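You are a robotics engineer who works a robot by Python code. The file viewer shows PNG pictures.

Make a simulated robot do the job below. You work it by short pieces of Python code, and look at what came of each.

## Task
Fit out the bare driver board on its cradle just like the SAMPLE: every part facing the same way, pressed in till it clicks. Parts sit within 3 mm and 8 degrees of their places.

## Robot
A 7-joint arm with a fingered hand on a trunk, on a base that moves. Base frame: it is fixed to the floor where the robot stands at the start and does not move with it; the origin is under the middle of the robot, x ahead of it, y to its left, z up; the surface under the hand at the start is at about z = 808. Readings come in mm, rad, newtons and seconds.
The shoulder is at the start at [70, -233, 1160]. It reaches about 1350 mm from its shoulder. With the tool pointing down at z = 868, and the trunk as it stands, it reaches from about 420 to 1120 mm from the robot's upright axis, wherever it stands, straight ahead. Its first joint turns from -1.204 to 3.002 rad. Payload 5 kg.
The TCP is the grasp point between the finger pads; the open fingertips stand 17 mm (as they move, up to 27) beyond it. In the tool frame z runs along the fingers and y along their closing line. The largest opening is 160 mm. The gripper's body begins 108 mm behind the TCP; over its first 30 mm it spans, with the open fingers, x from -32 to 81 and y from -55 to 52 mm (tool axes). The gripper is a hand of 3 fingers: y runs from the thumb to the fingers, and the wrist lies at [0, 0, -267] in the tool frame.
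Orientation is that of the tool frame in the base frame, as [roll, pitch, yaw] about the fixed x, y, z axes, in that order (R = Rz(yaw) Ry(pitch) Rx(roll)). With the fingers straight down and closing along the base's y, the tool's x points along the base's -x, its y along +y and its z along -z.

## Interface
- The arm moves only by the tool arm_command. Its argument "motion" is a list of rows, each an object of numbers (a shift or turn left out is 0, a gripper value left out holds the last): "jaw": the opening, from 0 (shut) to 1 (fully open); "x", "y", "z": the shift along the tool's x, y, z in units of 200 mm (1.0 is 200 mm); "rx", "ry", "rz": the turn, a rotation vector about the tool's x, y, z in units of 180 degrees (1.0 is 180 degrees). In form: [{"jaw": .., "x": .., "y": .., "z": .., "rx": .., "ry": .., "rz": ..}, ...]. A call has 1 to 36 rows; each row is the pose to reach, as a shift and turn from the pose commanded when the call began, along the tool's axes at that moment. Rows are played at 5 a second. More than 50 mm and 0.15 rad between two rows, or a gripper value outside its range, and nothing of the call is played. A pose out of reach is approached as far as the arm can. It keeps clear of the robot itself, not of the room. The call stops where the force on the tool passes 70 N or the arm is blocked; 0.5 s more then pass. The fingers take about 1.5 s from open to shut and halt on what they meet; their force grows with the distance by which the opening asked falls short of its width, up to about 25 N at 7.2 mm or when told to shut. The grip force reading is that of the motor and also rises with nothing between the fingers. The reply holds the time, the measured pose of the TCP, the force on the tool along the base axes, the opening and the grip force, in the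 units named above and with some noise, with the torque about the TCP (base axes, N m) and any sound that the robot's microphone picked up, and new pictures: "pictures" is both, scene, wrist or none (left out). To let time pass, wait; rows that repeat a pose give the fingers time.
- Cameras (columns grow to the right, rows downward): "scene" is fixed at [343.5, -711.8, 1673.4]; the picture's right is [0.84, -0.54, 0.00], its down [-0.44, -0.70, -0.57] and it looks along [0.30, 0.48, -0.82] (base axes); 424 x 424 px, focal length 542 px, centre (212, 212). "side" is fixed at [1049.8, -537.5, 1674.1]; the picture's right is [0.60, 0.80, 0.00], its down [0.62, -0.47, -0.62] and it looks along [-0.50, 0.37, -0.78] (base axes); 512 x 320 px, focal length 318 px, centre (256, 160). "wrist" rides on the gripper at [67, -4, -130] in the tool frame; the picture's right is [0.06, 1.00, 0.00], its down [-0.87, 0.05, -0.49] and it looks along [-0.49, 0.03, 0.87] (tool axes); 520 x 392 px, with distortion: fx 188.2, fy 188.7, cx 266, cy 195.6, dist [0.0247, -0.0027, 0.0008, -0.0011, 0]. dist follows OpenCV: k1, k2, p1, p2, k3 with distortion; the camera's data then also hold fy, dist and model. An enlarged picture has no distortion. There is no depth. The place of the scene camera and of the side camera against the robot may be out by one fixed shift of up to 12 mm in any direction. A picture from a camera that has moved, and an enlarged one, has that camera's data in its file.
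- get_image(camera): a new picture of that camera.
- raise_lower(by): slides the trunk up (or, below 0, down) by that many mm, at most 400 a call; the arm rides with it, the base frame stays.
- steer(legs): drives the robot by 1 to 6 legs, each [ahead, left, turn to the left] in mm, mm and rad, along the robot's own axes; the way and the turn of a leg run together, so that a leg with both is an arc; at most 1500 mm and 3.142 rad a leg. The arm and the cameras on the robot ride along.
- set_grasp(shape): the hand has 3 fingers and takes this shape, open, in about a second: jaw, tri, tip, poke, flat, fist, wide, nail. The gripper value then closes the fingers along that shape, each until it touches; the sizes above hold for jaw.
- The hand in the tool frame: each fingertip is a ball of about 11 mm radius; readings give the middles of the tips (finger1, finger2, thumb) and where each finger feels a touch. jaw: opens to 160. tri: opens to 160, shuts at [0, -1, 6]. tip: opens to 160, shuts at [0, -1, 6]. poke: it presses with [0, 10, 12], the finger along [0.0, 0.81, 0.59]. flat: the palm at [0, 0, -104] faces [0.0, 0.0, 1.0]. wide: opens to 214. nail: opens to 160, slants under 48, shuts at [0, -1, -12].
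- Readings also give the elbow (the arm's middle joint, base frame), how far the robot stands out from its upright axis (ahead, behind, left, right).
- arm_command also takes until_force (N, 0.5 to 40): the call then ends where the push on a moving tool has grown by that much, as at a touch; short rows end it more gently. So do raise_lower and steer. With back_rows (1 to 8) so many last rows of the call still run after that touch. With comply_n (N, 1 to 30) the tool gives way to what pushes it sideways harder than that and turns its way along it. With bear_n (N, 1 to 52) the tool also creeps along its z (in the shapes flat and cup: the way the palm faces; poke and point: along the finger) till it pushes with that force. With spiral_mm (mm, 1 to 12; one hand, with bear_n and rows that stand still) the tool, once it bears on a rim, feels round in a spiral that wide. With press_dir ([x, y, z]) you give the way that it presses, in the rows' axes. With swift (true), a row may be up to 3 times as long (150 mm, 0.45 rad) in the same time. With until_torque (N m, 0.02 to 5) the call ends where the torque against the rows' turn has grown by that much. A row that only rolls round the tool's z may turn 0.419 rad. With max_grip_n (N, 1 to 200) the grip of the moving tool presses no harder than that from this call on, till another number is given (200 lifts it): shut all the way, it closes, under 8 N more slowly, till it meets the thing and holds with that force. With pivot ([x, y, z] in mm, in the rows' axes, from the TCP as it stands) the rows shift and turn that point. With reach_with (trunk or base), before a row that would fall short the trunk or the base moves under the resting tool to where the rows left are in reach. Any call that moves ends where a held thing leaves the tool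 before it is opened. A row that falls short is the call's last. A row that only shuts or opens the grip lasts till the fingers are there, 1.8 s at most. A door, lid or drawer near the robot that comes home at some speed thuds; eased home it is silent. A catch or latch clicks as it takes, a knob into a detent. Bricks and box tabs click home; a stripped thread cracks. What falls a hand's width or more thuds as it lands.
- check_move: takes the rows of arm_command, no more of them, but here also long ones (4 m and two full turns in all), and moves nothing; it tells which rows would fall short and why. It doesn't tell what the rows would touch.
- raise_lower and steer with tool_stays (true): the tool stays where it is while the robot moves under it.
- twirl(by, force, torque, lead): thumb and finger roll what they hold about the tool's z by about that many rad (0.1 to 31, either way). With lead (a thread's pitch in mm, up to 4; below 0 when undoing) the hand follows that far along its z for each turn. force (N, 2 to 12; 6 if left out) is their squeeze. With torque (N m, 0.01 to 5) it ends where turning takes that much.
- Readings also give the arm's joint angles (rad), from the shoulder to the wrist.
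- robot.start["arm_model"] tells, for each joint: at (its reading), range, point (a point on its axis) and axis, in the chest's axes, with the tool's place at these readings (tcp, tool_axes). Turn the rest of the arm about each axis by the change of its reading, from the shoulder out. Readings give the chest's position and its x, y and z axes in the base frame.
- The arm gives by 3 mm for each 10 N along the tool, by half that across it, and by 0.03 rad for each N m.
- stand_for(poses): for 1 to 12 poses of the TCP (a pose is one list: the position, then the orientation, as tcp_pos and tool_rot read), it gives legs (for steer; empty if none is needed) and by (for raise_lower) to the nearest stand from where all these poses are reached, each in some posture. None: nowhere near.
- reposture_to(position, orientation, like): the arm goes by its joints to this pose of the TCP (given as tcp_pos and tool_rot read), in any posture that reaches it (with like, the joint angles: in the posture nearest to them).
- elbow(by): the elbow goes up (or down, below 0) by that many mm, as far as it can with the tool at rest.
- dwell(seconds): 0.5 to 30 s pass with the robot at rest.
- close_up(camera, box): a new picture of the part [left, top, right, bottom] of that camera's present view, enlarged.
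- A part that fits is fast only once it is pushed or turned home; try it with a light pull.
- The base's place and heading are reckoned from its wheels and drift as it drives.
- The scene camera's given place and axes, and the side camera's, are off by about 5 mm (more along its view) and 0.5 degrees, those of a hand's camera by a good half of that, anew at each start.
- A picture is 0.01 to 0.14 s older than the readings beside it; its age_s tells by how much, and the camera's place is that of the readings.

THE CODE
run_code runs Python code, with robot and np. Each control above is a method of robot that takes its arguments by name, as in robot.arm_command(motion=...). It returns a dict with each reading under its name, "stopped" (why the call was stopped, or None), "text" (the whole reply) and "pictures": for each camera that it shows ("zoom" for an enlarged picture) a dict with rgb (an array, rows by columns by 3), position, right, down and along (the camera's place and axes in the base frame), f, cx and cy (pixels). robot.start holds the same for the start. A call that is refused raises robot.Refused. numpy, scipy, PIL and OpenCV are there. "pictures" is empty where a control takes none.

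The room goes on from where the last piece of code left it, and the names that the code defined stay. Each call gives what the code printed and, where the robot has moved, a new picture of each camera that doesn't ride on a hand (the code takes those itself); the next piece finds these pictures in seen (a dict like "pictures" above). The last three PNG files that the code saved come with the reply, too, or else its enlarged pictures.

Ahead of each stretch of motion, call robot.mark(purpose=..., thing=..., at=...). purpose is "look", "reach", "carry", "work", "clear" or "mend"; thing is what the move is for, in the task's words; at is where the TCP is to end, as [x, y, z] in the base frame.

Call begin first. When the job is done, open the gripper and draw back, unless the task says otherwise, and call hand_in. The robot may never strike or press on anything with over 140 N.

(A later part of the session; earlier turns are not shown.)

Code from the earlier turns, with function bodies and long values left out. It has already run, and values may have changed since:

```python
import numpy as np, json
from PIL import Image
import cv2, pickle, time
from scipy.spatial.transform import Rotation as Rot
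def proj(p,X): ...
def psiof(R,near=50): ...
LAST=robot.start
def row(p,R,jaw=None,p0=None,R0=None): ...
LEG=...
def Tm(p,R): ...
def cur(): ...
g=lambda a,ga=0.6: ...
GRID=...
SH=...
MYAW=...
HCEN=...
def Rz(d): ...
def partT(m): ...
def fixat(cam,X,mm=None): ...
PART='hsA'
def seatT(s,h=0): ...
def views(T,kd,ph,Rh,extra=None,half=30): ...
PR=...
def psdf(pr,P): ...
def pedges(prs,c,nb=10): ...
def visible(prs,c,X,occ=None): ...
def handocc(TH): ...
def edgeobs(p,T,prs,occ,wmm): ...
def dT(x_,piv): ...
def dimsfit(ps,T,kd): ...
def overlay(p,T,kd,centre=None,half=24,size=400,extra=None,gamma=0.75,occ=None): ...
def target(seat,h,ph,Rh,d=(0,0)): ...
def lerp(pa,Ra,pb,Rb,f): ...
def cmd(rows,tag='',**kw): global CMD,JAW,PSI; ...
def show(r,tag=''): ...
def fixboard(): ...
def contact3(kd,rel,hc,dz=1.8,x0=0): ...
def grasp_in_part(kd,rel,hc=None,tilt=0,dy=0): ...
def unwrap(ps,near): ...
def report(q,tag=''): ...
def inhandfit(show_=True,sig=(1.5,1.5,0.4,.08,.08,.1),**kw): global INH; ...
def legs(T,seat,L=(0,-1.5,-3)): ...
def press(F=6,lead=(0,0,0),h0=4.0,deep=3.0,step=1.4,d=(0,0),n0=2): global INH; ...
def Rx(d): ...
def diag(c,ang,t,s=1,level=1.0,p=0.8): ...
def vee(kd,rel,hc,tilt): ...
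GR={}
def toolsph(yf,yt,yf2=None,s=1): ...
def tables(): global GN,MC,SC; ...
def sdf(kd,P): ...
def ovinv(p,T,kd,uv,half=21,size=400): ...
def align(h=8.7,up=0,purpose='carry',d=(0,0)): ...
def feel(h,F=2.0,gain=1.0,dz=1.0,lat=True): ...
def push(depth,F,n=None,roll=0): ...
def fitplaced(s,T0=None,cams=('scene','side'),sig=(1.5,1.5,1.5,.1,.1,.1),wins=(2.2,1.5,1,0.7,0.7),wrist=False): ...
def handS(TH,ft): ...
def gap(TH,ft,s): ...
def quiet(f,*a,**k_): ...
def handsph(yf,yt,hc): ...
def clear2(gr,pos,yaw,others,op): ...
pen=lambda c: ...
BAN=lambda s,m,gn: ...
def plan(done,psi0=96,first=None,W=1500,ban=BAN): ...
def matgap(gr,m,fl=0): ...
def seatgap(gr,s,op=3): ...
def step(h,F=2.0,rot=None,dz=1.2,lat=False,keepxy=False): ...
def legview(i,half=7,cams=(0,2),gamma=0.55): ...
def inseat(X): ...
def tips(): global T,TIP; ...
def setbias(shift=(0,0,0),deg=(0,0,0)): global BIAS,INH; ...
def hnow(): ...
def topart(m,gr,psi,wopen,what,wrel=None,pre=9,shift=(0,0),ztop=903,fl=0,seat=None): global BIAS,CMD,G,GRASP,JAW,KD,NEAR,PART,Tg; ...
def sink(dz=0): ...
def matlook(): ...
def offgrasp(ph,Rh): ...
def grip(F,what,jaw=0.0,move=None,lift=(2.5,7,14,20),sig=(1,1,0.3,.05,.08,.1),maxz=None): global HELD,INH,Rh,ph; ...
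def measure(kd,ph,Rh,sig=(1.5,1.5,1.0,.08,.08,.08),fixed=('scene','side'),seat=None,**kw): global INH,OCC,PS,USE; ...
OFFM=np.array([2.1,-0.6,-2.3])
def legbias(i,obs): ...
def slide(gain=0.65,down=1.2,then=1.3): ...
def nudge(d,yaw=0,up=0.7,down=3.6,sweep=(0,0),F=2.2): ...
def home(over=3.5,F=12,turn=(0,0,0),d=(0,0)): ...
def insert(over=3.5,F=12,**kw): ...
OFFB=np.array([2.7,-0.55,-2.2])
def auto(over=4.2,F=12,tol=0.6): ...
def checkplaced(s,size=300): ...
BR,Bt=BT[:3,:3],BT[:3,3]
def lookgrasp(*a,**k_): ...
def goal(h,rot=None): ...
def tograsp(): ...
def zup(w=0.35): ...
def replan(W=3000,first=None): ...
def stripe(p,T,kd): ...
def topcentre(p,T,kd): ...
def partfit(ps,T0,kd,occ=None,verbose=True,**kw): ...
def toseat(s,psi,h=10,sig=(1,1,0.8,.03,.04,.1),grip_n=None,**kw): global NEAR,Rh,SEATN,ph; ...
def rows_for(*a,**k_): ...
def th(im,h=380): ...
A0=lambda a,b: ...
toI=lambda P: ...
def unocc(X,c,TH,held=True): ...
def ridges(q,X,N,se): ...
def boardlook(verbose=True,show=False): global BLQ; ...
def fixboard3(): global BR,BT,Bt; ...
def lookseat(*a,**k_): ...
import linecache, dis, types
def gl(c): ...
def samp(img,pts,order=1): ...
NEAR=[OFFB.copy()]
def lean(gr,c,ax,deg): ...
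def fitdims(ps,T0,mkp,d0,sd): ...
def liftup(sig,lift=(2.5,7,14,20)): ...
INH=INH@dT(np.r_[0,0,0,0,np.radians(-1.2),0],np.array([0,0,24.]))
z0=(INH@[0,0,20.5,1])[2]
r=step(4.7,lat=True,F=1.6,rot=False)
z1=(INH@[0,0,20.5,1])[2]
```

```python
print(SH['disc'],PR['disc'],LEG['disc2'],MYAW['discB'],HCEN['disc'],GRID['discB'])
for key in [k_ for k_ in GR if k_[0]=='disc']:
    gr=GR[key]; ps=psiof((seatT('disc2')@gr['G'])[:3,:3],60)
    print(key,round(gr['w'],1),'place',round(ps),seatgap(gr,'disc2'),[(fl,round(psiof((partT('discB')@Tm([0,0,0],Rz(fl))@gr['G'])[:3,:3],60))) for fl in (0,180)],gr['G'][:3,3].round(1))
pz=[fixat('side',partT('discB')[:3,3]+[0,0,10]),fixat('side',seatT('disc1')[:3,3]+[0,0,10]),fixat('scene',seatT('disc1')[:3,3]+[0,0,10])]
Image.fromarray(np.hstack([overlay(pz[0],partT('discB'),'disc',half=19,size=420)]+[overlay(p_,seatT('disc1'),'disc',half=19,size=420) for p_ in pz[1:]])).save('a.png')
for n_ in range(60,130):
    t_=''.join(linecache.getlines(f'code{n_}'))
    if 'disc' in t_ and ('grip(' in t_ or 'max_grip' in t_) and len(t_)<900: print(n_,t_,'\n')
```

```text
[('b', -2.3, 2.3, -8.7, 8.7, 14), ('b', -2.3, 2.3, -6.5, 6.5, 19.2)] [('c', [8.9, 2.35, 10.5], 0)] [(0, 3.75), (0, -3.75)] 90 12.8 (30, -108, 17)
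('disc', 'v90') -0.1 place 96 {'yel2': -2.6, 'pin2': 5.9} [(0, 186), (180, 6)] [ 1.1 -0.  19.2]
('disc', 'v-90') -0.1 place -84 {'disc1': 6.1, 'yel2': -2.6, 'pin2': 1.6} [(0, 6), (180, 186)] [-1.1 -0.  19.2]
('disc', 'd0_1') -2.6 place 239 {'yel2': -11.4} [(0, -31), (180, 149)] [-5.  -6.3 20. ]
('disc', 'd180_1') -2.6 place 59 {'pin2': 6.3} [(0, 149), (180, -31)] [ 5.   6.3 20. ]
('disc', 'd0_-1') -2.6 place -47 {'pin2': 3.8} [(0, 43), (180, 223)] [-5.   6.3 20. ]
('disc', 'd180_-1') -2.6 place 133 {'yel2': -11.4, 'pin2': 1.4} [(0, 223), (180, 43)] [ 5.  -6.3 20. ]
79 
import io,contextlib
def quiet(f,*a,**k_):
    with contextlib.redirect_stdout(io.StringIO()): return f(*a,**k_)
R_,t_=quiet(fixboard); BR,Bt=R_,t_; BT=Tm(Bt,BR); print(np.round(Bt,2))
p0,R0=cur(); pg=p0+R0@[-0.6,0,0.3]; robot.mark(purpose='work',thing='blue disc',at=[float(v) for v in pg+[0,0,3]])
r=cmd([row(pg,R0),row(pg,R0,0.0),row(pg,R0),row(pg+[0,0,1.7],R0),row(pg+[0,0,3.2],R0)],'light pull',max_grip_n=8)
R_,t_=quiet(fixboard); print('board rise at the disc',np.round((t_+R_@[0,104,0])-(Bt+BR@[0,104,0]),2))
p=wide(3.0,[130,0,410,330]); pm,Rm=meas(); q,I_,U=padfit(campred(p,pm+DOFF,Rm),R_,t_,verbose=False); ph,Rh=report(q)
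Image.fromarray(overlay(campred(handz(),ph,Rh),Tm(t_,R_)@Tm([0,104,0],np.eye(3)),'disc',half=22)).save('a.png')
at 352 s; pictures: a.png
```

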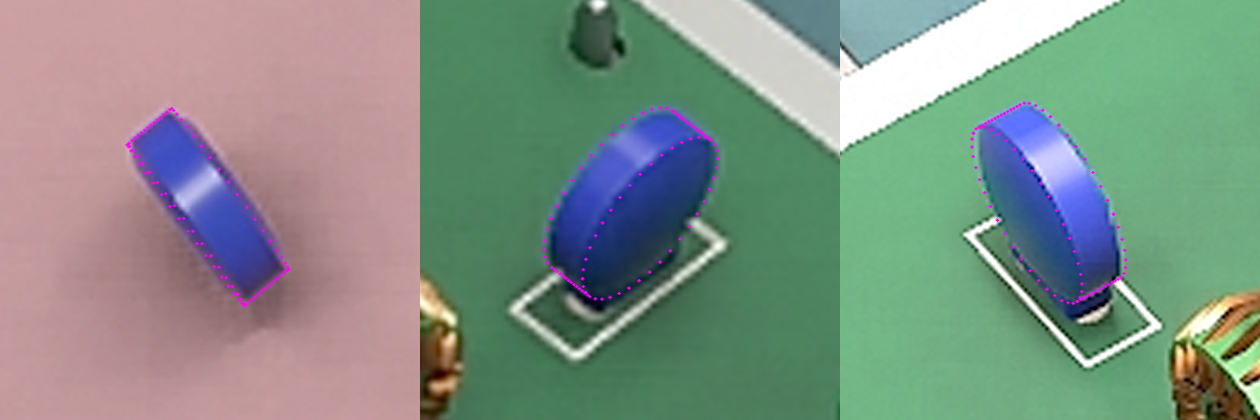

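```python
print(seatgap(GRASP,'sm3',op=5)); gr=diag((0,0,15.8),180,4.7,1); OFFM[:]=[2.2,-0.2,-3.2]
topart('discB',gr,-31,9,'last blue disc on the mat',wrel=9,fl=180,seat='disc2',shift=(0.15,0.1))
```

```text
{'red2': 5.4, 'sm3': -1.2}
gaps mat {} seat {'pin2': 6.9} w -2.6
[let go n=2] t=353.7 p=[570.9, -219.4, 856.1] F=[-0.3, 0.8, 0.7] w=10.3 gf=0.0 
[to discB n=15] t=357.0 p=[721.1, -553.6, 843.0] F=[0.9, -1.0, -0.2] w=9.3 gf=0.1 
   off the grasp (tool) [ 0.3   2.58 -8.46] [-0.003  0.007 -0.002] t-c [ 2.9  1.5 -3.5]
at 357 s; pictures: scene, side, a.png
```

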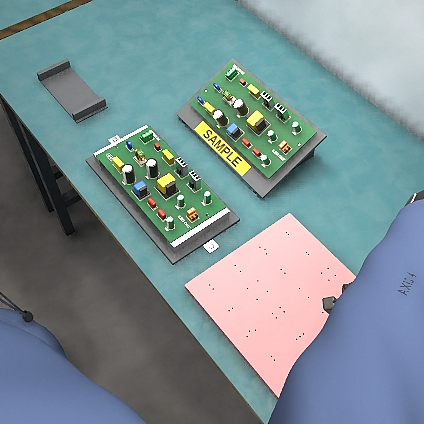

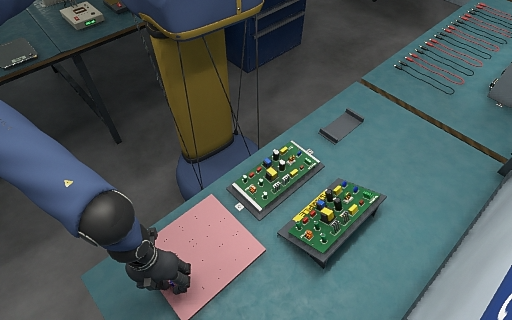

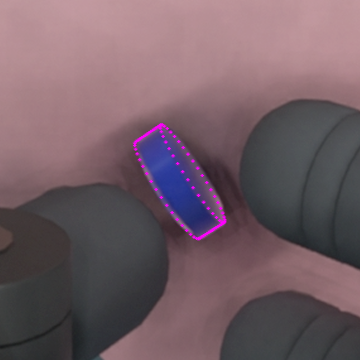

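```python
OFFM[:]=[2.5,0.7,-3.4]; NEAR[0]=OFFM.copy(); sink(); checkplaced('sm3')
```

```text
[sink n=3] t=358.1 p=[721.6, -556.3, 833.6] F=[-0.1, -0.7, 1.2] w=9.3 gf=0.0 touch: [-, -, [-4.1, -17.8, 19.3]]
   off the grasp (tool) [-1.28 -0.19  0.87] [-0.004  0.004 -0.002] t-c [ 3.8  0.5 -4.3]
   placed sm3: off [ 0.1 -0.4 -0.3] deg [-1.2 -0.4  0. ] | board ([493, 534], array([ 0.62, -0.17, -0.08]), 0.06)
at 358 s; pictures: scene, side, a.png
```

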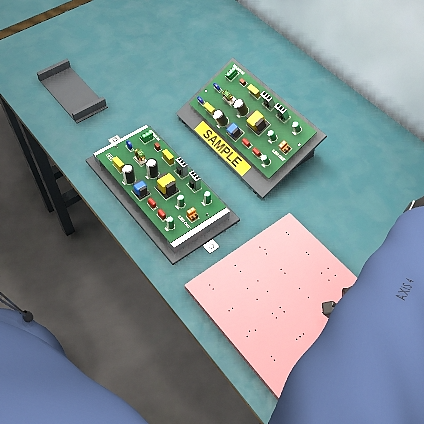

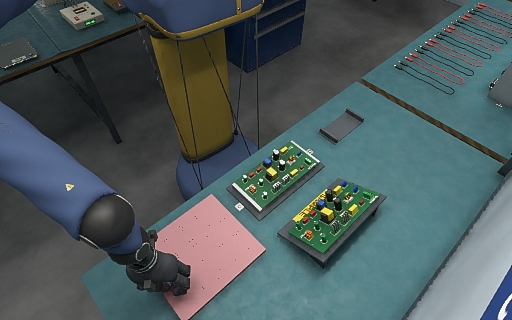

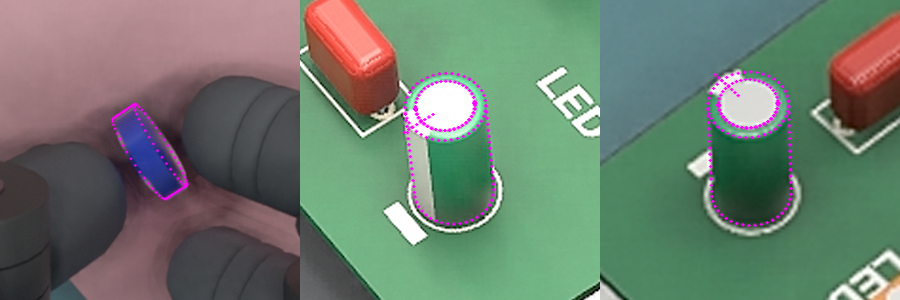

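```python
grip(6,'blue disc',move=(1.0,0.1,-1.0),lift=None)
```

```text
[close* n=2] t=359.1 p=[721.3, -554.9, 834.6] F=[1.0, 0.1, 0.2] w=0.1 gf=5.5 touch: [[9.2, 2.6, 6.3], -, [7.0, -3.3, 4.8]]
   off the grasp (tool) [0.1  0.42 0.44] [-0.003  0.005 -0.002] t-c [ 3.8  1.1 -4.8]
   fit [63] med 0.14 shift [-0.29  0.34  0.02] turn [0.  0.4 1.6]
   tips [[14.6, 10.0, 7.1], [-15.2, 8.3, 5.3], [0.2, -9.7, 3.9]]
at 359 s; pictures: scene, side, a.png
```

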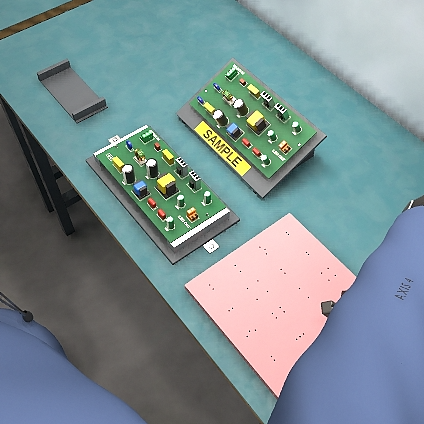

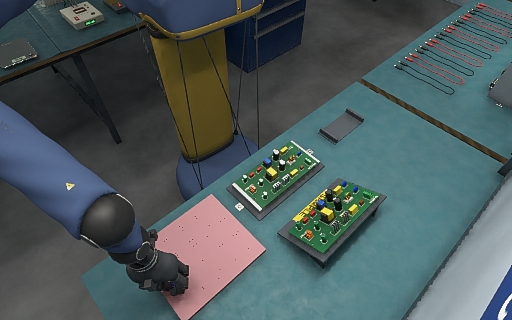

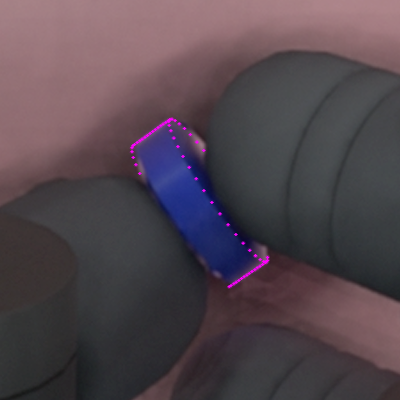

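```python
liftup((1,1,0.3,.04,.04,.1)); ph,Rh=matlook(); T=measure('disc',ph,Rh,sig=(1,1,0.5,.05,.05,.1),wins=(1.3,0.9,0.7,0.7))
E=np.linalg.inv(partT(PART))@T; print(E[:3,3].round(2),np.degrees(Rot.from_matrix(E[:3,:3]).as_rotvec()).round(1))
```

```text
[lift n=4] t=360.4 p=[720.7, -555.1, 853.7] F=[-0.1, 0.1, 0.2] w=0.1 gf=5.8 touch: [[9.4, 3.3, 5.0], -, [5.4, -2.5, 5.2]]
   fit [62] med 0.2 shift [-0.39  0.89 -0.06] turn [0.2 0.2 2. ]
[[15.3, 10.4, 6.3], [-14.7, 5.1, 4.9], [-0.5, -10.1, 3.5]]
   fit [63, 11] med 0.2 shift [ 0.05  0.1  -0.26] turn [0.  0.2 0.1]
[ 0.2   0.67 19.  ] [0.2 0.7 3.7]
at 360 s; pictures: scene, side, a.png
```

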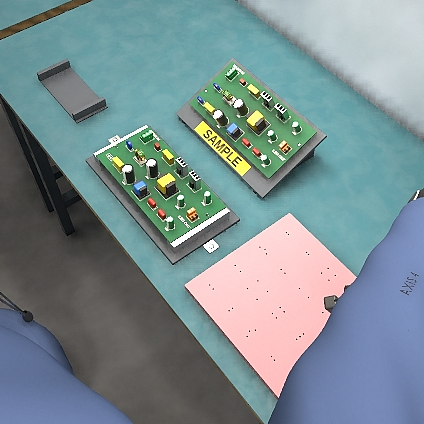

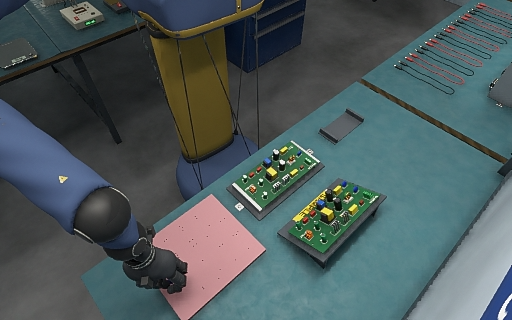

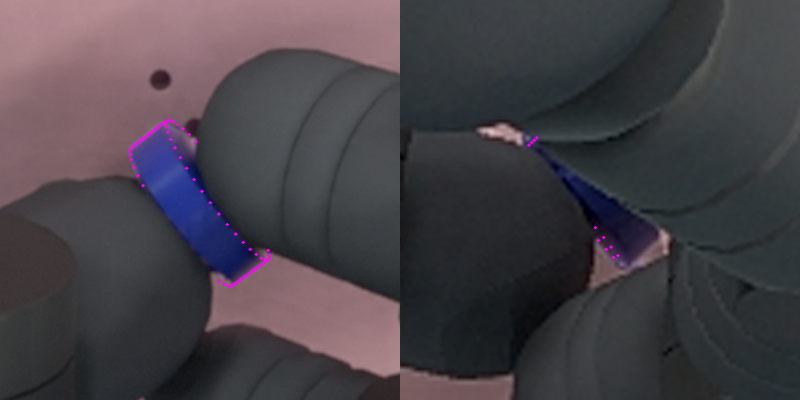

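```python
OFFB[:]=[3.2,0.3,-3.2]; g2=dict(GRASP); g2['G']=np.linalg.inv(INH); print(seatgap(g2,'disc2'))
toseat('disc2',59,sig=(1,1,0.8,.06,.06,.1)); print(BLQ)
```

```text
{'pin2': 5.3}
[carry n=19] t=365.1 p=[554.5, 1.1, 862.4] F=[-0.2, -1.0, 0.4] w=0.1 gf=6.3 touch: [[9.1, 2.8, 4.3], -, [4.9, -2.2, 5.6]]
   board ([473, 522], array([ 0.62, -0.17, -0.08]), 0.06)
   fit [57, 50, 33] med 0.13 shift [ 0.02 -0.19  0.65] turn [-0.1  0.6  0.1]
   base [ 1.39 -0.38  9.79] deg [ 0.4  0.5 -0. ] | tips off [[1.3, -0.3], [1.3, -0.3]] | balls [15.1 16.  16.1] | t-c [ 4.7  0.1 -4. ]
(156, 1, 0.06, array([0.03, 0.06, 0.12]), array([-0.407,  0.872, -0.253, -0.001, -0.003, -0.001]))
at 365 s; pictures: scene, side, a.png
```

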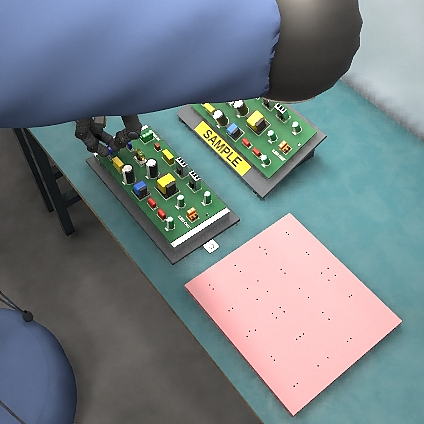

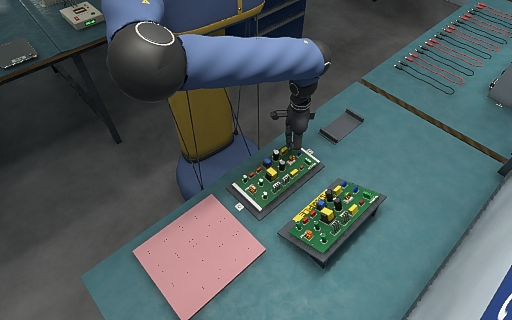

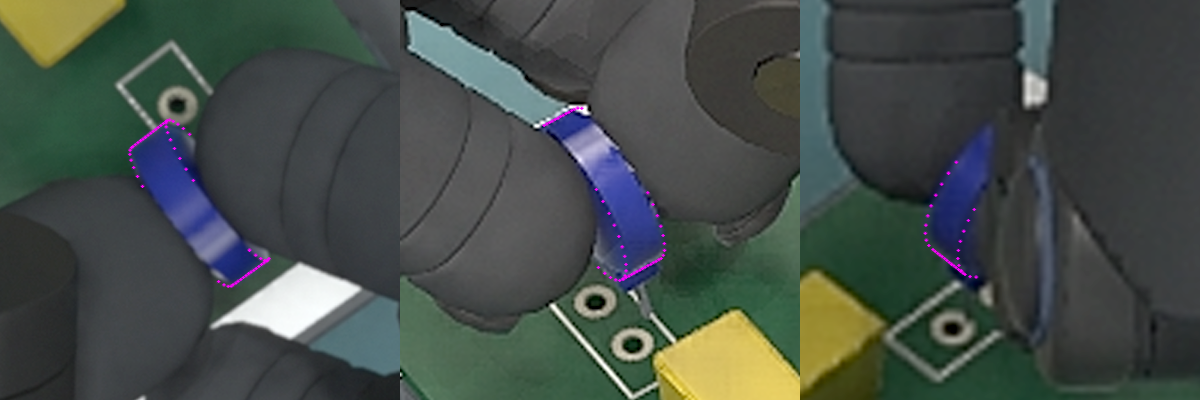

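```python
inv=legview(1,cams=(0,1,2))
```

```text
at 365 s; pictures: b.png
```

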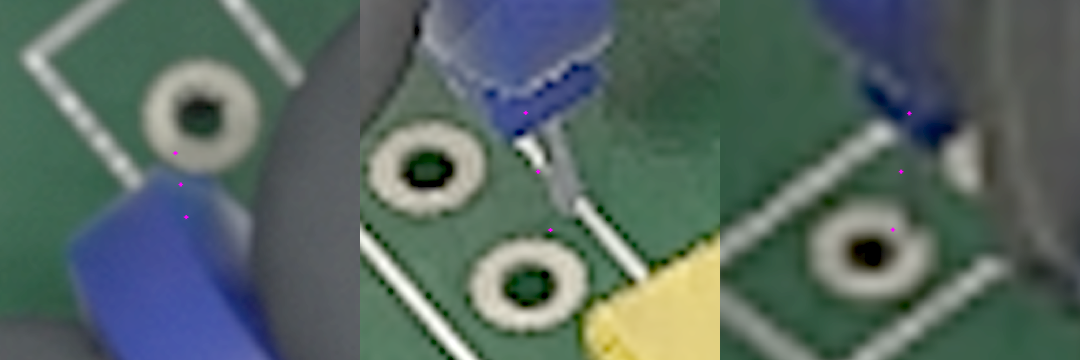

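```python
legbias(1,[(1,(207,205)),(2,(195,212))]); OFFB[:2]=[3.9,0.2]; NEAR[0]=OFFB.copy(); OFFB[2]=-3.6
tp,tR=goal(7.9); print(tp-cur()[0])
```

```text
leg seen [ 0.77 -3.71 -5.69] 0.7
   base [ 1.92 -0.35  9.8 ] deg [ 0.5 -1.9 -0. ] | tips off [[2.1, -0.3], [2.1, -0.3]] | balls [15.6 15.5 15.5] | t-c [ 4.7  0.1 -4. ]
[-0.76801193  0.33415848 -2.43871594]
at 365 s; pictures: none, as the robot has not moved
```

```python
step(7.8); inv=legview(1,cams=(0,1,2))
```

```text
[step n=3] t=365.9 p=[551.0, 0.1, 859.7] F=[0.0, 0.4, 0.2] w=0.1 gf=6.0 touch: [[8.8, 2.7, 4.7], -, [4.6, -2.2, 5.8]]
   fit [57, 53, 36] med 0.14 shift [-0.06  0.05 -0.04] turn [ 0.  -0.1  0.8]
   base [-0.32 -1.    8.25] deg [-0.2 -0.   0.8] | tips off [[-0.4, -1.0], [-0.3, -1.0]] | balls [15.6 15.5 15.6] | t-c [ 4.  -0.8 -3.2]
at 366 s; pictures: scene, side, a.png, b.png
```

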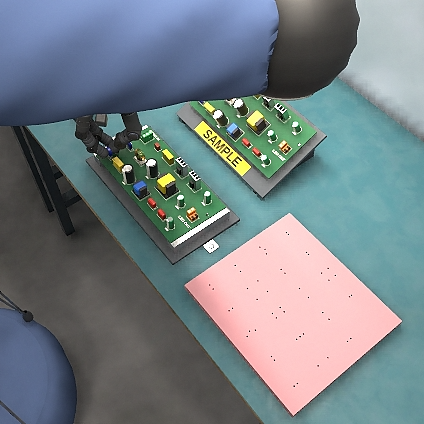

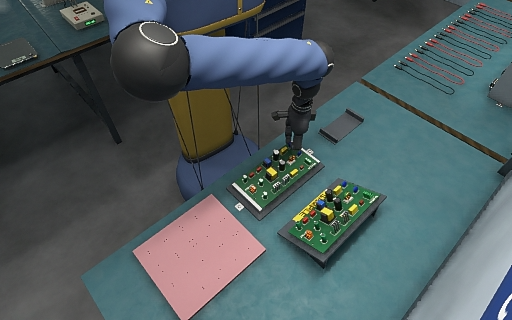

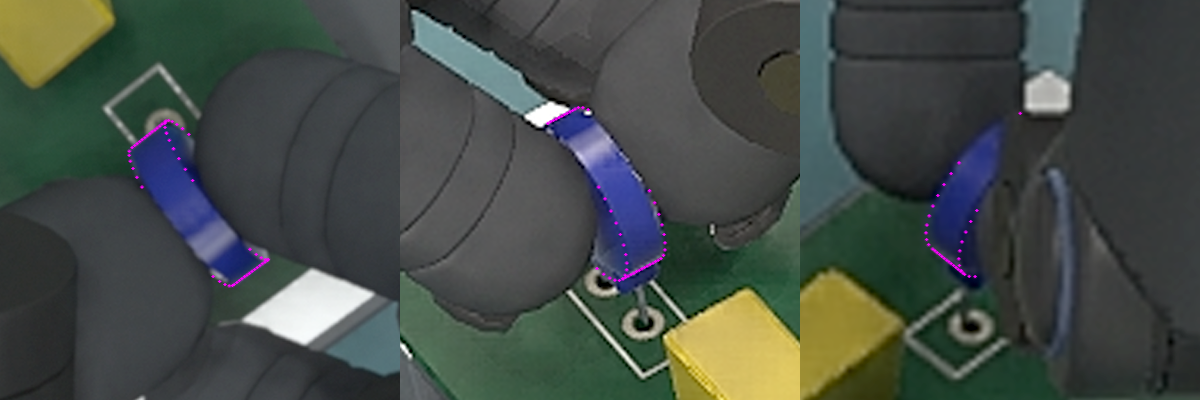

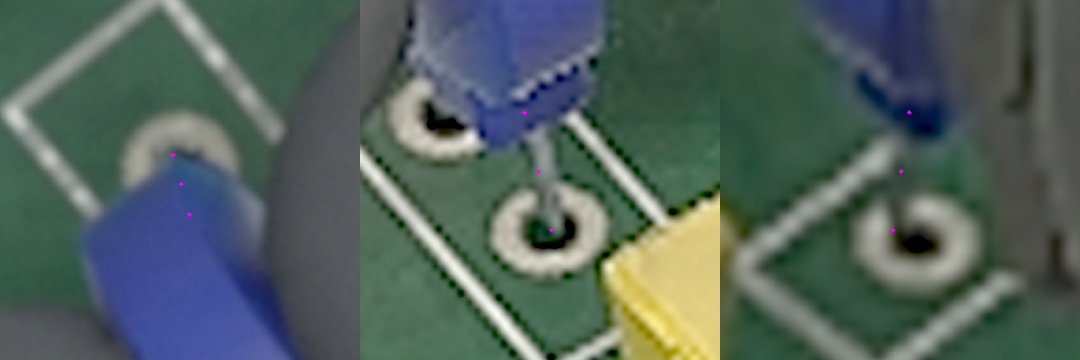

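```python
setbias(shift=(0.25,0,0)); OFFB[:2]=[4.0,-0.5]; ok=insert(4.0,13,lat=True,rot=False)
```

```text
base [-0.07 -1.    8.25] deg [-0.2 -0.   0.8] | tips off [[-0.1, -1.0], [-0.0, -1.0]] | balls [15.6 15.5 15.6] | t-c [ 4.  -0.8 -3.2]
[step n=4] t=367.0 p=[551.6, 2.0, 855.5] F=[0.1, 0.2, 0.1] w=0.1 gf=6.0 touch: [[8.8, 3.4, 4.4], -, [4.7, -2.5, 5.2]]
   fit [56, 52, 37] med 0.15 shift [-0.04 -0.1   0.06] turn [-0.   0.5 -0.1]
   base [-0.6   0.05  4.44] deg [-0.2  0.5  0.7] | tips off [[-0.7, 0.0], [-0.6, 0.0]] | balls [15.5 15.5 15.6] | t-c [ 3.6 -0.4 -3.5]
[press n=7] t=368.9 p=[551.0, 1.9, 849.6] F=[1.8, 0.4, 5.3] w=0.1 gf=5.6 touch: [[10.7, 2.3, 3.5], -, [-3.3, -5.3, 13.9]]
   NO SNAP
   fit [12, 27, 25] med 0.17 shift [-0.02 -0.23 -0.34] turn [-0.1  0.4 -0.8]
   base [-0.68 -0.26 -3.16] deg [-0.3  0.8 -0.1] | tips off [[-0.8, -0.3], [-0.8, -0.3]] | balls [15.9 15.9 18.7] | t-c [ 3.6 -0.5 -2.3]
at 369 s; pictures: scene, side, a.png
```

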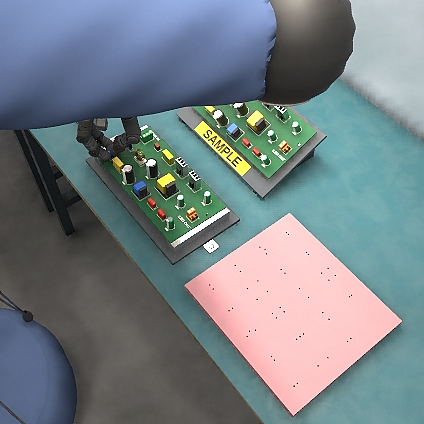

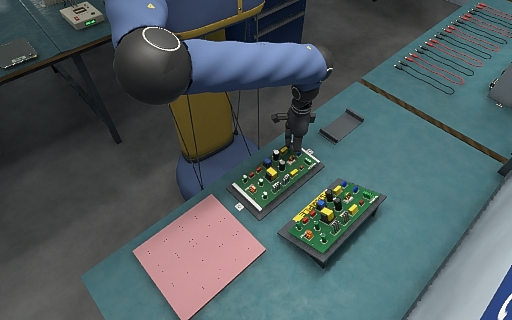

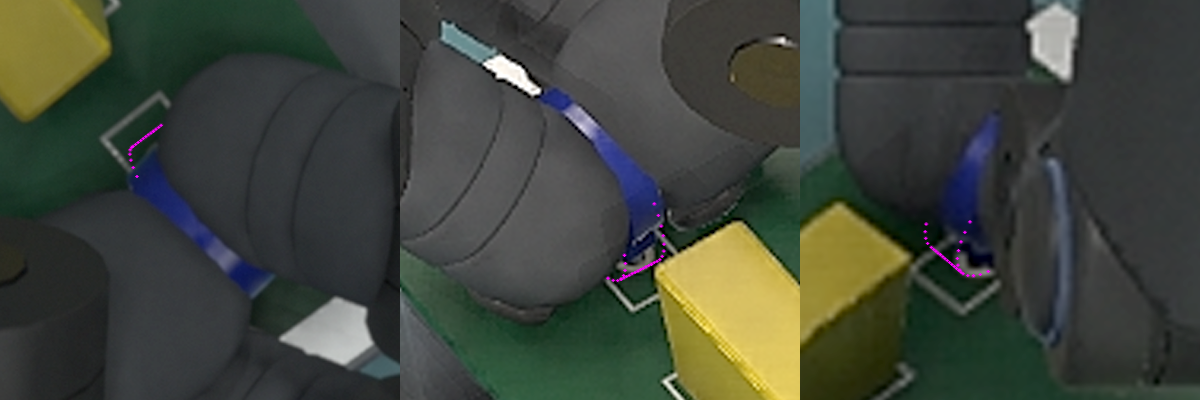

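```python
print(LAST['fingertips'],LAST['touch'],LAST['wrist_torque']); BIAS=np.eye(4)
INH=np.linalg.inv(Tm(ph,Rh))@seatT('disc2',1.5); lookseat(sig=(0.7,0.7,1.2,.04,.06,.1),wins=(1.5,1.0,0.7,0.7))
Image.fromarray(np.hstack([overlay(PS[j],T,'disc',occ=OCC,half=15,size=480,gamma=0.6) for j in range(3)])).save('a.png'); inv=legview(1,cams=(1,2))
```

```text
[[15.0, 6.0, 5.3], [-15.7, 4.5, 4.9], [0.5, -5.7, 1.3]] [[10.7, 2.3, 3.5], None, [-3.3, -5.3, 13.9]] [0.01, -0.08, 0.02]
   fit [22, 17, 19] med 0.14 shift [ 0.05  0.01 -0.11] turn [ 0.  -0.   0.6]
   base [0.06 0.02 1.39] deg [ 0.  -0.   0.6] | tips off [[0.0, 0.0], [0.1, 0.0]] | balls [11.5 11.1 14. ] | t-c [ 3.6 -0.5 -2.3]
at 369 s; pictures: a.png, b.png
```

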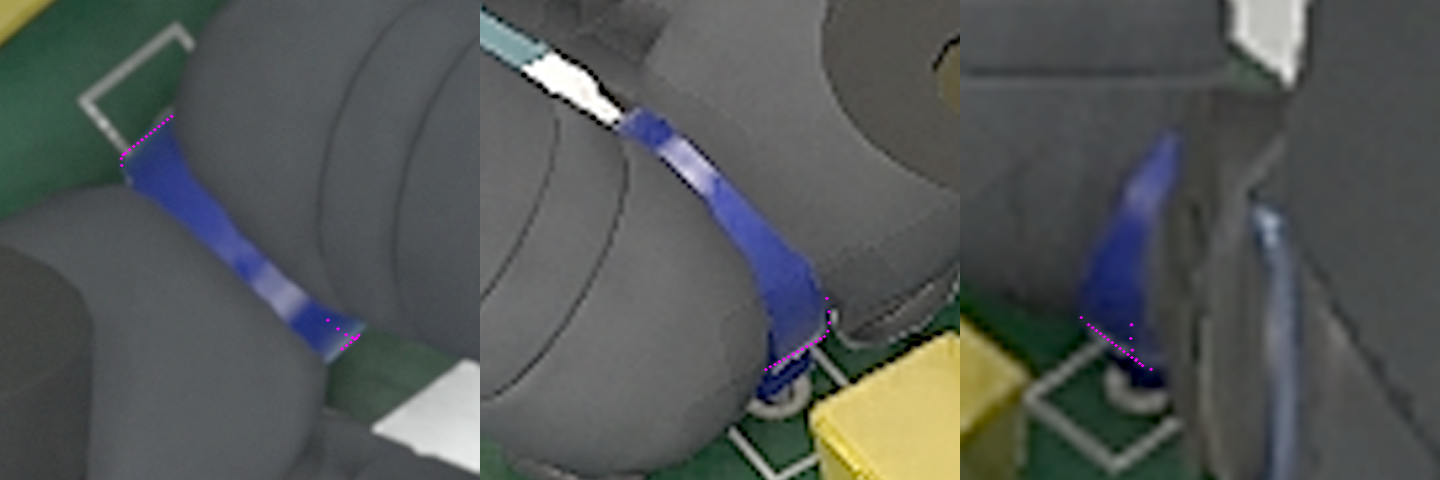

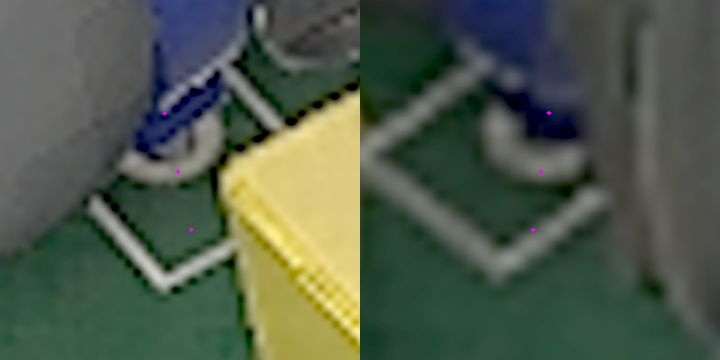

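```python
p0,R0=cur(); T_disc=seatT('disc2',1.4); up=np.array([0,0,1.]); da=BR@[0.5,0,0]
robot.mark(purpose='mend',thing='blue disc',at=[float(v) for v in p0+da+up*14.8])
r=cmd([row(p0+up*1.4,R0,4/160),row(p0+up*1.4,R0,8/160),row(p0+up*5+da*.5,R0),row(p0+up*11+da,R0),row(p0+up*14.8+da,R0)],'open, rise')
ph,Rh=quiet(boardlook,False); INH=np.linalg.inv(Tm(ph,Rh))@T_disc; lookseat(sig=(0.7,0.7,1.2,.06,.06,.1),wins=(1.5,1.0,0.7,0.7))
print(LAST['fingertips']); Ii=np.linalg.inv(INH); print('pinch point in part',(Ii@[7.8,-0.4,5.0,1]).round(2))
```

```text
[open, rise n=5] t=370.7 p=[552.6, 0.6, 863.4] F=[0.5, -1.0, 0.3] w=7.7 gf=0.0 
   fit [87, 81, 45] med 0.19 shift [-0.11 -0.26  0.3 ] turn [-0.2  2.6 -4. ]
   base [-0.68 -0.29  1.71] deg [-0.2  2.6 -4. ] | tips off [[-0.7, -0.3], [-1.3, -0.3]] | balls [23.2 23.7 22.9] | t-c [ 3.7 -0.6 -4.7]
[[14.5, 14.4, 5.9], [-15.4, 14.4, 5.7], [-0.6, -14.6, 4.4]]
pinch point in part [ 0.17 -0.82 23.17  1.  ]
at 371 s; pictures: scene, side, a.png
```

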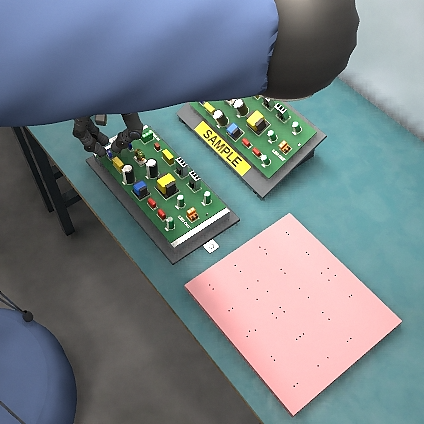

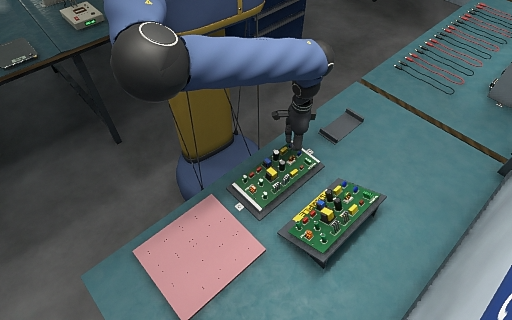

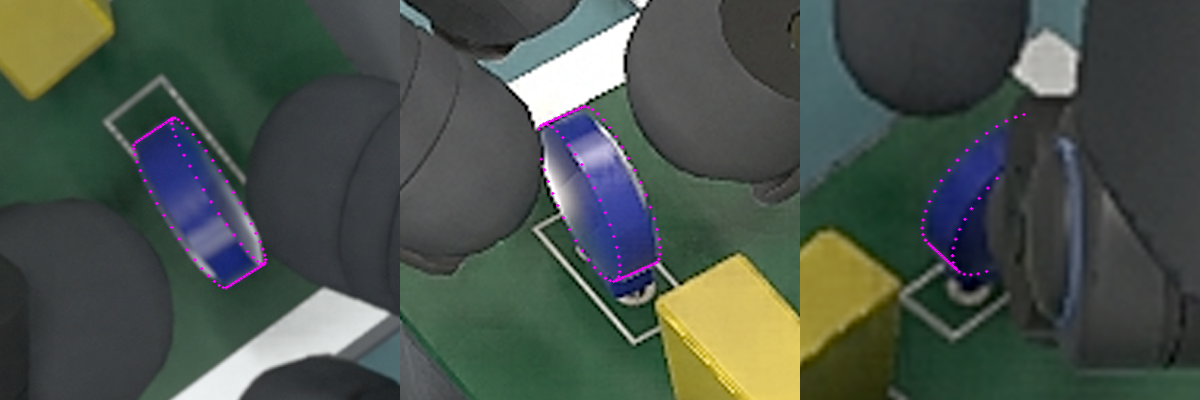

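```python
p0,R0=cur(); pp=(Tm(ph,Rh)@[7.8,-0.4,5.0,1])[:3]; want=(seatT('disc2')@[0,0,1.5+24.6,1])[:3]; d=want-pp; d[2]-=0.5; print(d)
Tn=Tm(d,np.eye(3))@dT(np.r_[0,0,0,0,0,np.radians(-3)],pp-ph+p0)@Tm(p0,R0)
robot.mark(purpose='mend',thing='blue disc',at=[float(v) for v in Tn[:3,3]])
r=cmd([row(Tn[:3,3],Tn[:3,:3]),row(Tn[:3,3],Tn[:3,:3],0.0)],'close on top',max_grip_n=8)
Tprev=T.copy(); ph,Rh=quiet(boardlook,False); INH=np.linalg.inv(Tm(ph,Rh))@seatT('disc2',1.4); lookseat(sig=(0.7,0.7,1.2,.06,.06,.1),wins=(1.5,1.0,0.7,0.7)); print(LAST['fingertips'])
```

```text
[-0.57957896  1.00636349  0.74390063]
[close on top n=2] t=371.8 p=[552.8, 3.1, 864.0] F=[0.4, 0.2, 0.5] w=0.0 gf=4.9 touch: [[9.7, -0.7, 8.6], -, -]
   fit [34, 47, 43] med 0.2 shift [-0.47  0.02  0.03] turn [0.  0.6 1.1]
   base [-0.6   0.03  1.43] deg [0.  0.6 1.1] | tips off [[-0.7, 0.0], [-0.6, 0.0]] | balls [26.2 23.  24.9] | t-c [ 3.4 -0.3 -3.9]
[[15.8, 7.2, 4.6], [-15.4, 5.5, 7.2], [0.0, -7.7, 4.2]]
at 372 s; pictures: scene, side, a.png
```

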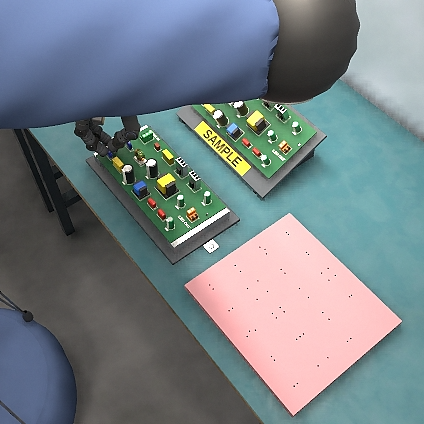

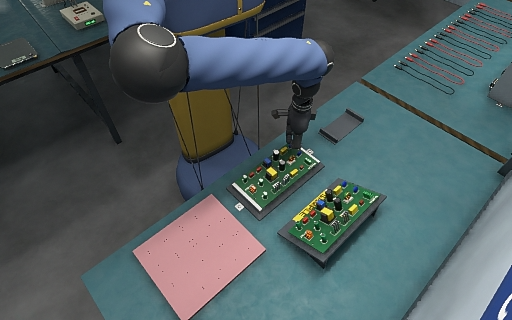

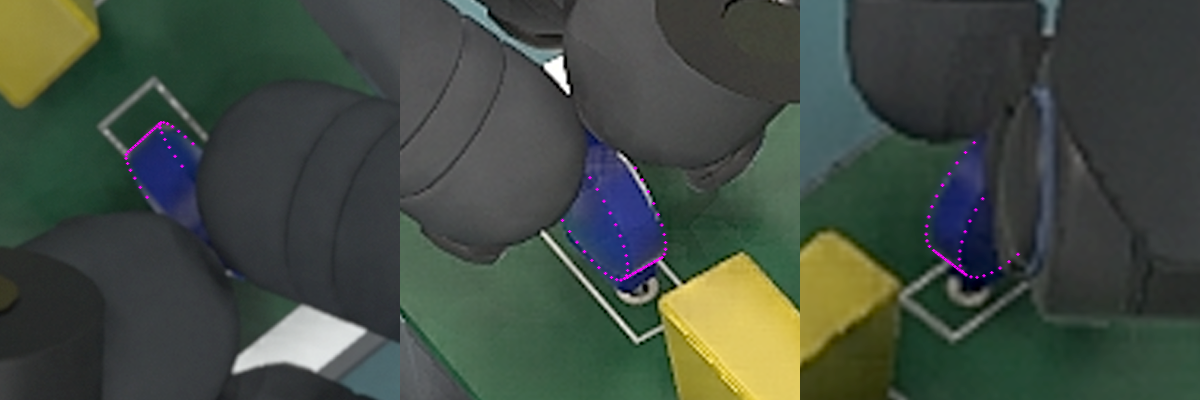

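```python
HELD='blue disc'; ok=home(4.4,9); print(LAST['fingertips'],LAST['heard'])
```

```text
[press n=5] t=373.3 p=[550.4, 3.9, 856.6] F=[0.3, -0.1, 0.8] w=0.0 gf=4.0 touch: [[11.0, 0.6, 7.0], -, [2.7, -2.2, 6.4]]
   NO SNAP
   fit [7, 36, 39] med 0.24 shift [0.03 0.11 1.03] turn [0.  0.4 0.2]
   base [-0.9   0.09 -3.68] deg [0.  1.  1.3] | tips off [[-1.1, 0.1], [-0.9, 0.1]] | balls [24.9 23.1 24. ] | t-c [ 3.2 -0.3 -4.2]
Traceback (most recent call last):
  File "code221", line 1, in <module>
    HELD='blue disc'; ok=home(4.4,9); print(LAST['fingertips'],LAST['heard'])
                                                               ~~~~^^^^^^^^^
KeyError: 'heard'
at 373 s; pictures: scene, side, a.png
```

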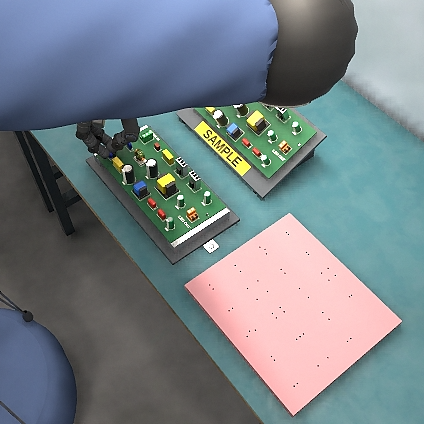

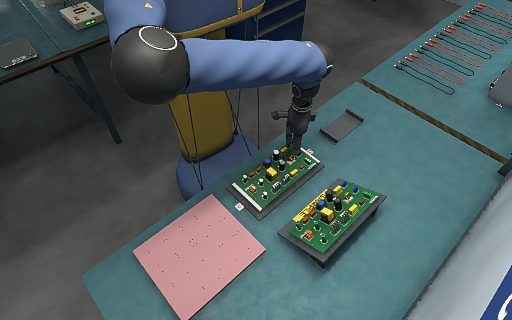

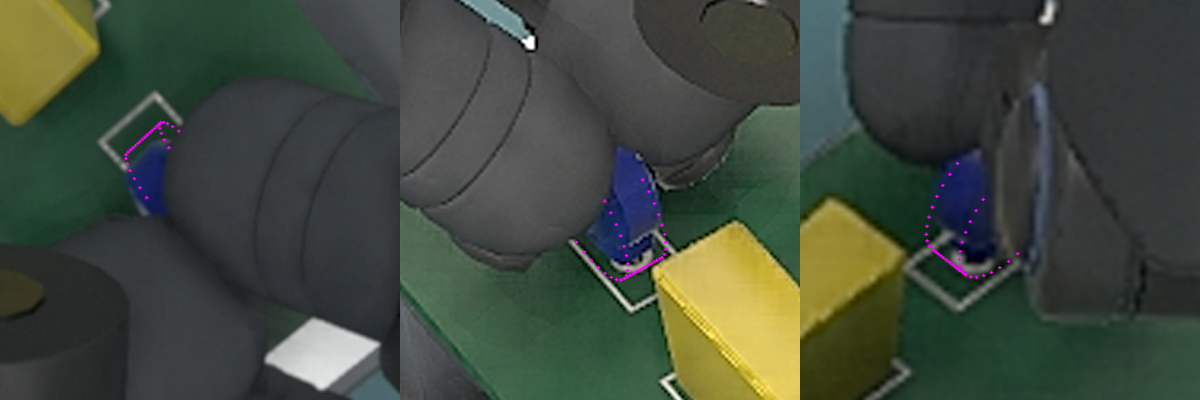

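```python
print(LAST['text'][:900]); INH=np.linalg.inv(Tm(ph,Rh))@seatT('disc2',1.4); lookseat(sig=(0.7,0.7,1.2,.06,.06,.1),wins=(1.5,1.0,0.7,0.7))
Ii=np.linalg.inv(INH); toP=lambda P:np.round(np.array(P)@Ii[:3,:3].T+Ii[:3,3],1)
print('tips in part',toP(LAST['fingertips']).tolist(),'touch in part',toP([t for t in LAST['touch'] if t is not None]).tolist())
def crop(p,X,half,size=470,gamma=0.6):
    uv=proj(p,X); h=p['f']*half/((X-p['position'])@p['along']); sc=size/2/h
    return g(cv2.warpAffine(p['rgb'],np.array([[sc,0,size/2-0.5-(uv[0]-0.5)*sc],[0,sc,size/2-0.5-(uv[1]-0.5)*sc]]),(size,size),flags=cv2.INTER_CUBIC),gamma)
X=(seatT('disc2')@[0,0,10,1])[:3]; X1=(seatT('disc1')@[0,0,10,1])[:3]
Image.fromarray(np.hstack([crop(PS[j],X,22) for j in range(3)])).save('a.png')
Image.fromarray(np.hstack([crop(fixat(c,X1),X1,22) for c in ('scene','side')])).save('b.png')
```

```text
time_s: 373.3
tcp_pos: [550.4, 3.9, 856.6]
tool_rot: [3.038, -0.024, -2.226]
ft_force: [0.3, -0.1, 0.8]
wrist_torque: [-0.01, -0.01, -0.01]
grip_width: 0.0
finger_force: 4.0
shape: tip
fingertips: [[14.9, 5.4, 4.7], [-15.0, 4.6, 6.0], [-0.2, -6.0, 4.3]]
touch: [[11.0, 0.6, 7.0], -, [2.7, -2.2, 6.4]]
joint angles: [1.499, 0.377, -1.965, 2.004, -1.166, -0.141, 0.675]
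elbow: [601.6, -408.1, 1370.7]
joints allow a turn about the tool's z of: [2.269, -3.84]
trunk travel left (down, up): [-818.0, 122.0]
robot x, y, heading: [0.8, 0.3, -0.003]
stands out: [687.0, 280.0, 280.0, 498.0]
chest position: [6.1, -4.1, 1422.6]
chest axes: [[1.0, 0.0, -0.0046], [0.0, 1.0, 0.0026], [0.0046, -0.0026, 1.0]]
   fit [28, 37, 34] med 0.18 shift [ 0.01 -0.13 -0.4 ] turn [-0.2 -0.9  0.7]
   base [ 0.22 -0.17  1.  ] deg [-0.2 -0.9  0.7] | tips off [[0.3, -0.2], [0.4, -0.2]] | balls [20.5 18.1 19. ] | t-c [ 3.2 -0.3 -4.2]
tips in part [[-9.4, -0.6, 20.5], [11.9, 20.3, 18.1], [9.2, 2.3, 19.0]] touch in part [[-3.5, -1.0, 17.5], [4.3, 3.0, 17.5]]
at 373 s; pictures: a.png, b.png
```

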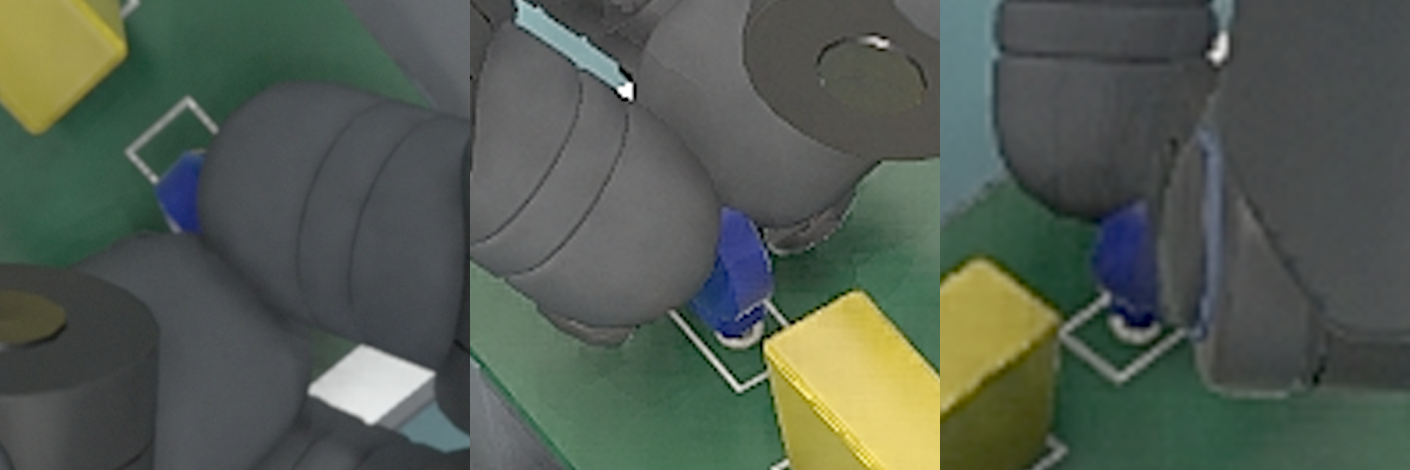

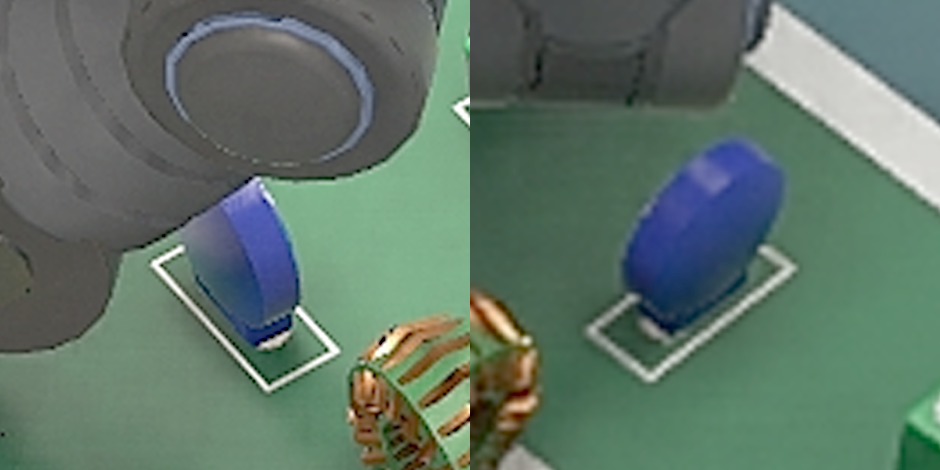

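```python
p0,R0=cur(); NAIL=np.array([0,-16.6,18.8,1]); pn=(Tm(ph,Rh)@NAIL)[:3]; out=-Rh[:,1].copy(); out[2]=0; out/=np.linalg.norm(out)
want=(seatT('disc2')@[0,0,1.4+19.4+3.0,1])[:3]+0.3*out; d=want-pn; print(d, 'nail over board now',pn[2]-Bt[2])
dl=np.r_[d[:2],0]; robot.mark(purpose='mend',thing='blue disc',at=[float(v) for v in p0+d])
rows=[row(p0,R0,4/160),row(p0,R0,8/160)]+[row(p0+dl*f+[0,0,d[2]*g_],R0) for g_,f in ((0.27,0),(0.6,0.1),(0.87,0.4),(1,0.75),(1,1))]
r=cmd(rows,'thumb over disc')
def lookdisc(h=1.4):
    global ph,Rh,INH
    ph,Rh=quiet(boardlook,False); INH=np.linalg.inv(Tm(ph,Rh))@seatT('disc2',h); lookseat(sig=(0.7,0.7,1.2,.06,.06,.1),wins=(1.5,1.0,0.7,0.7))
    S=np.linalg.inv(seatT('disc2'))@Tm(ph,Rh); ft=np.array(LAST['fingertips']); print('thumb centre',(S@np.r_[ft[2],1])[:3].round(1),'nail',(S@NAIL)[:3].round(1),'disc top',(np.linalg.inv(seatT('disc2'))@T@[0,0,19.4,1])[:3].round(1),ft.tolist())
lookdisc()
```

```text
[-15.42009603   2.63281281  19.1269679 ] nail over board now 4.431496452797319
[thumb over disc n=7] t=375.8 p=[537.3, 5.8, 875.8] F=[-0.2, -0.5, 0.0] w=8.0 gf=0.1 
   fit [40, 68, 53] med 0.23 shift [-0.56 -0.16 -0.01] turn [-0.2  0.8 -1.8]
   base [-0.74 -0.19  1.4 ] deg [-0.2  0.8 -1.8] | tips off [[-0.7, -0.2], [-1.0, -0.2]] | balls [38.  37.2 37.3] | t-c [ 4.  -0.1 -4. ]
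   WEAK board fit (154, 0, 0.05, array([0.05, 0.09, 0.16]), array([ 0.129,  0.426,  0.623, -0.   , -0.002, -0.004]))
thumb centre [ 2.3 -0.8 38.6] nail [ 1.1 -0.  24. ] disc top [-0.5 -0.1 20.8] [[15.5, 14.0, 6.5], [-15.3, 14.7, 7.0], [0.1, -16.5, 4.1]]
at 376 s; pictures: scene, side, a.png
```

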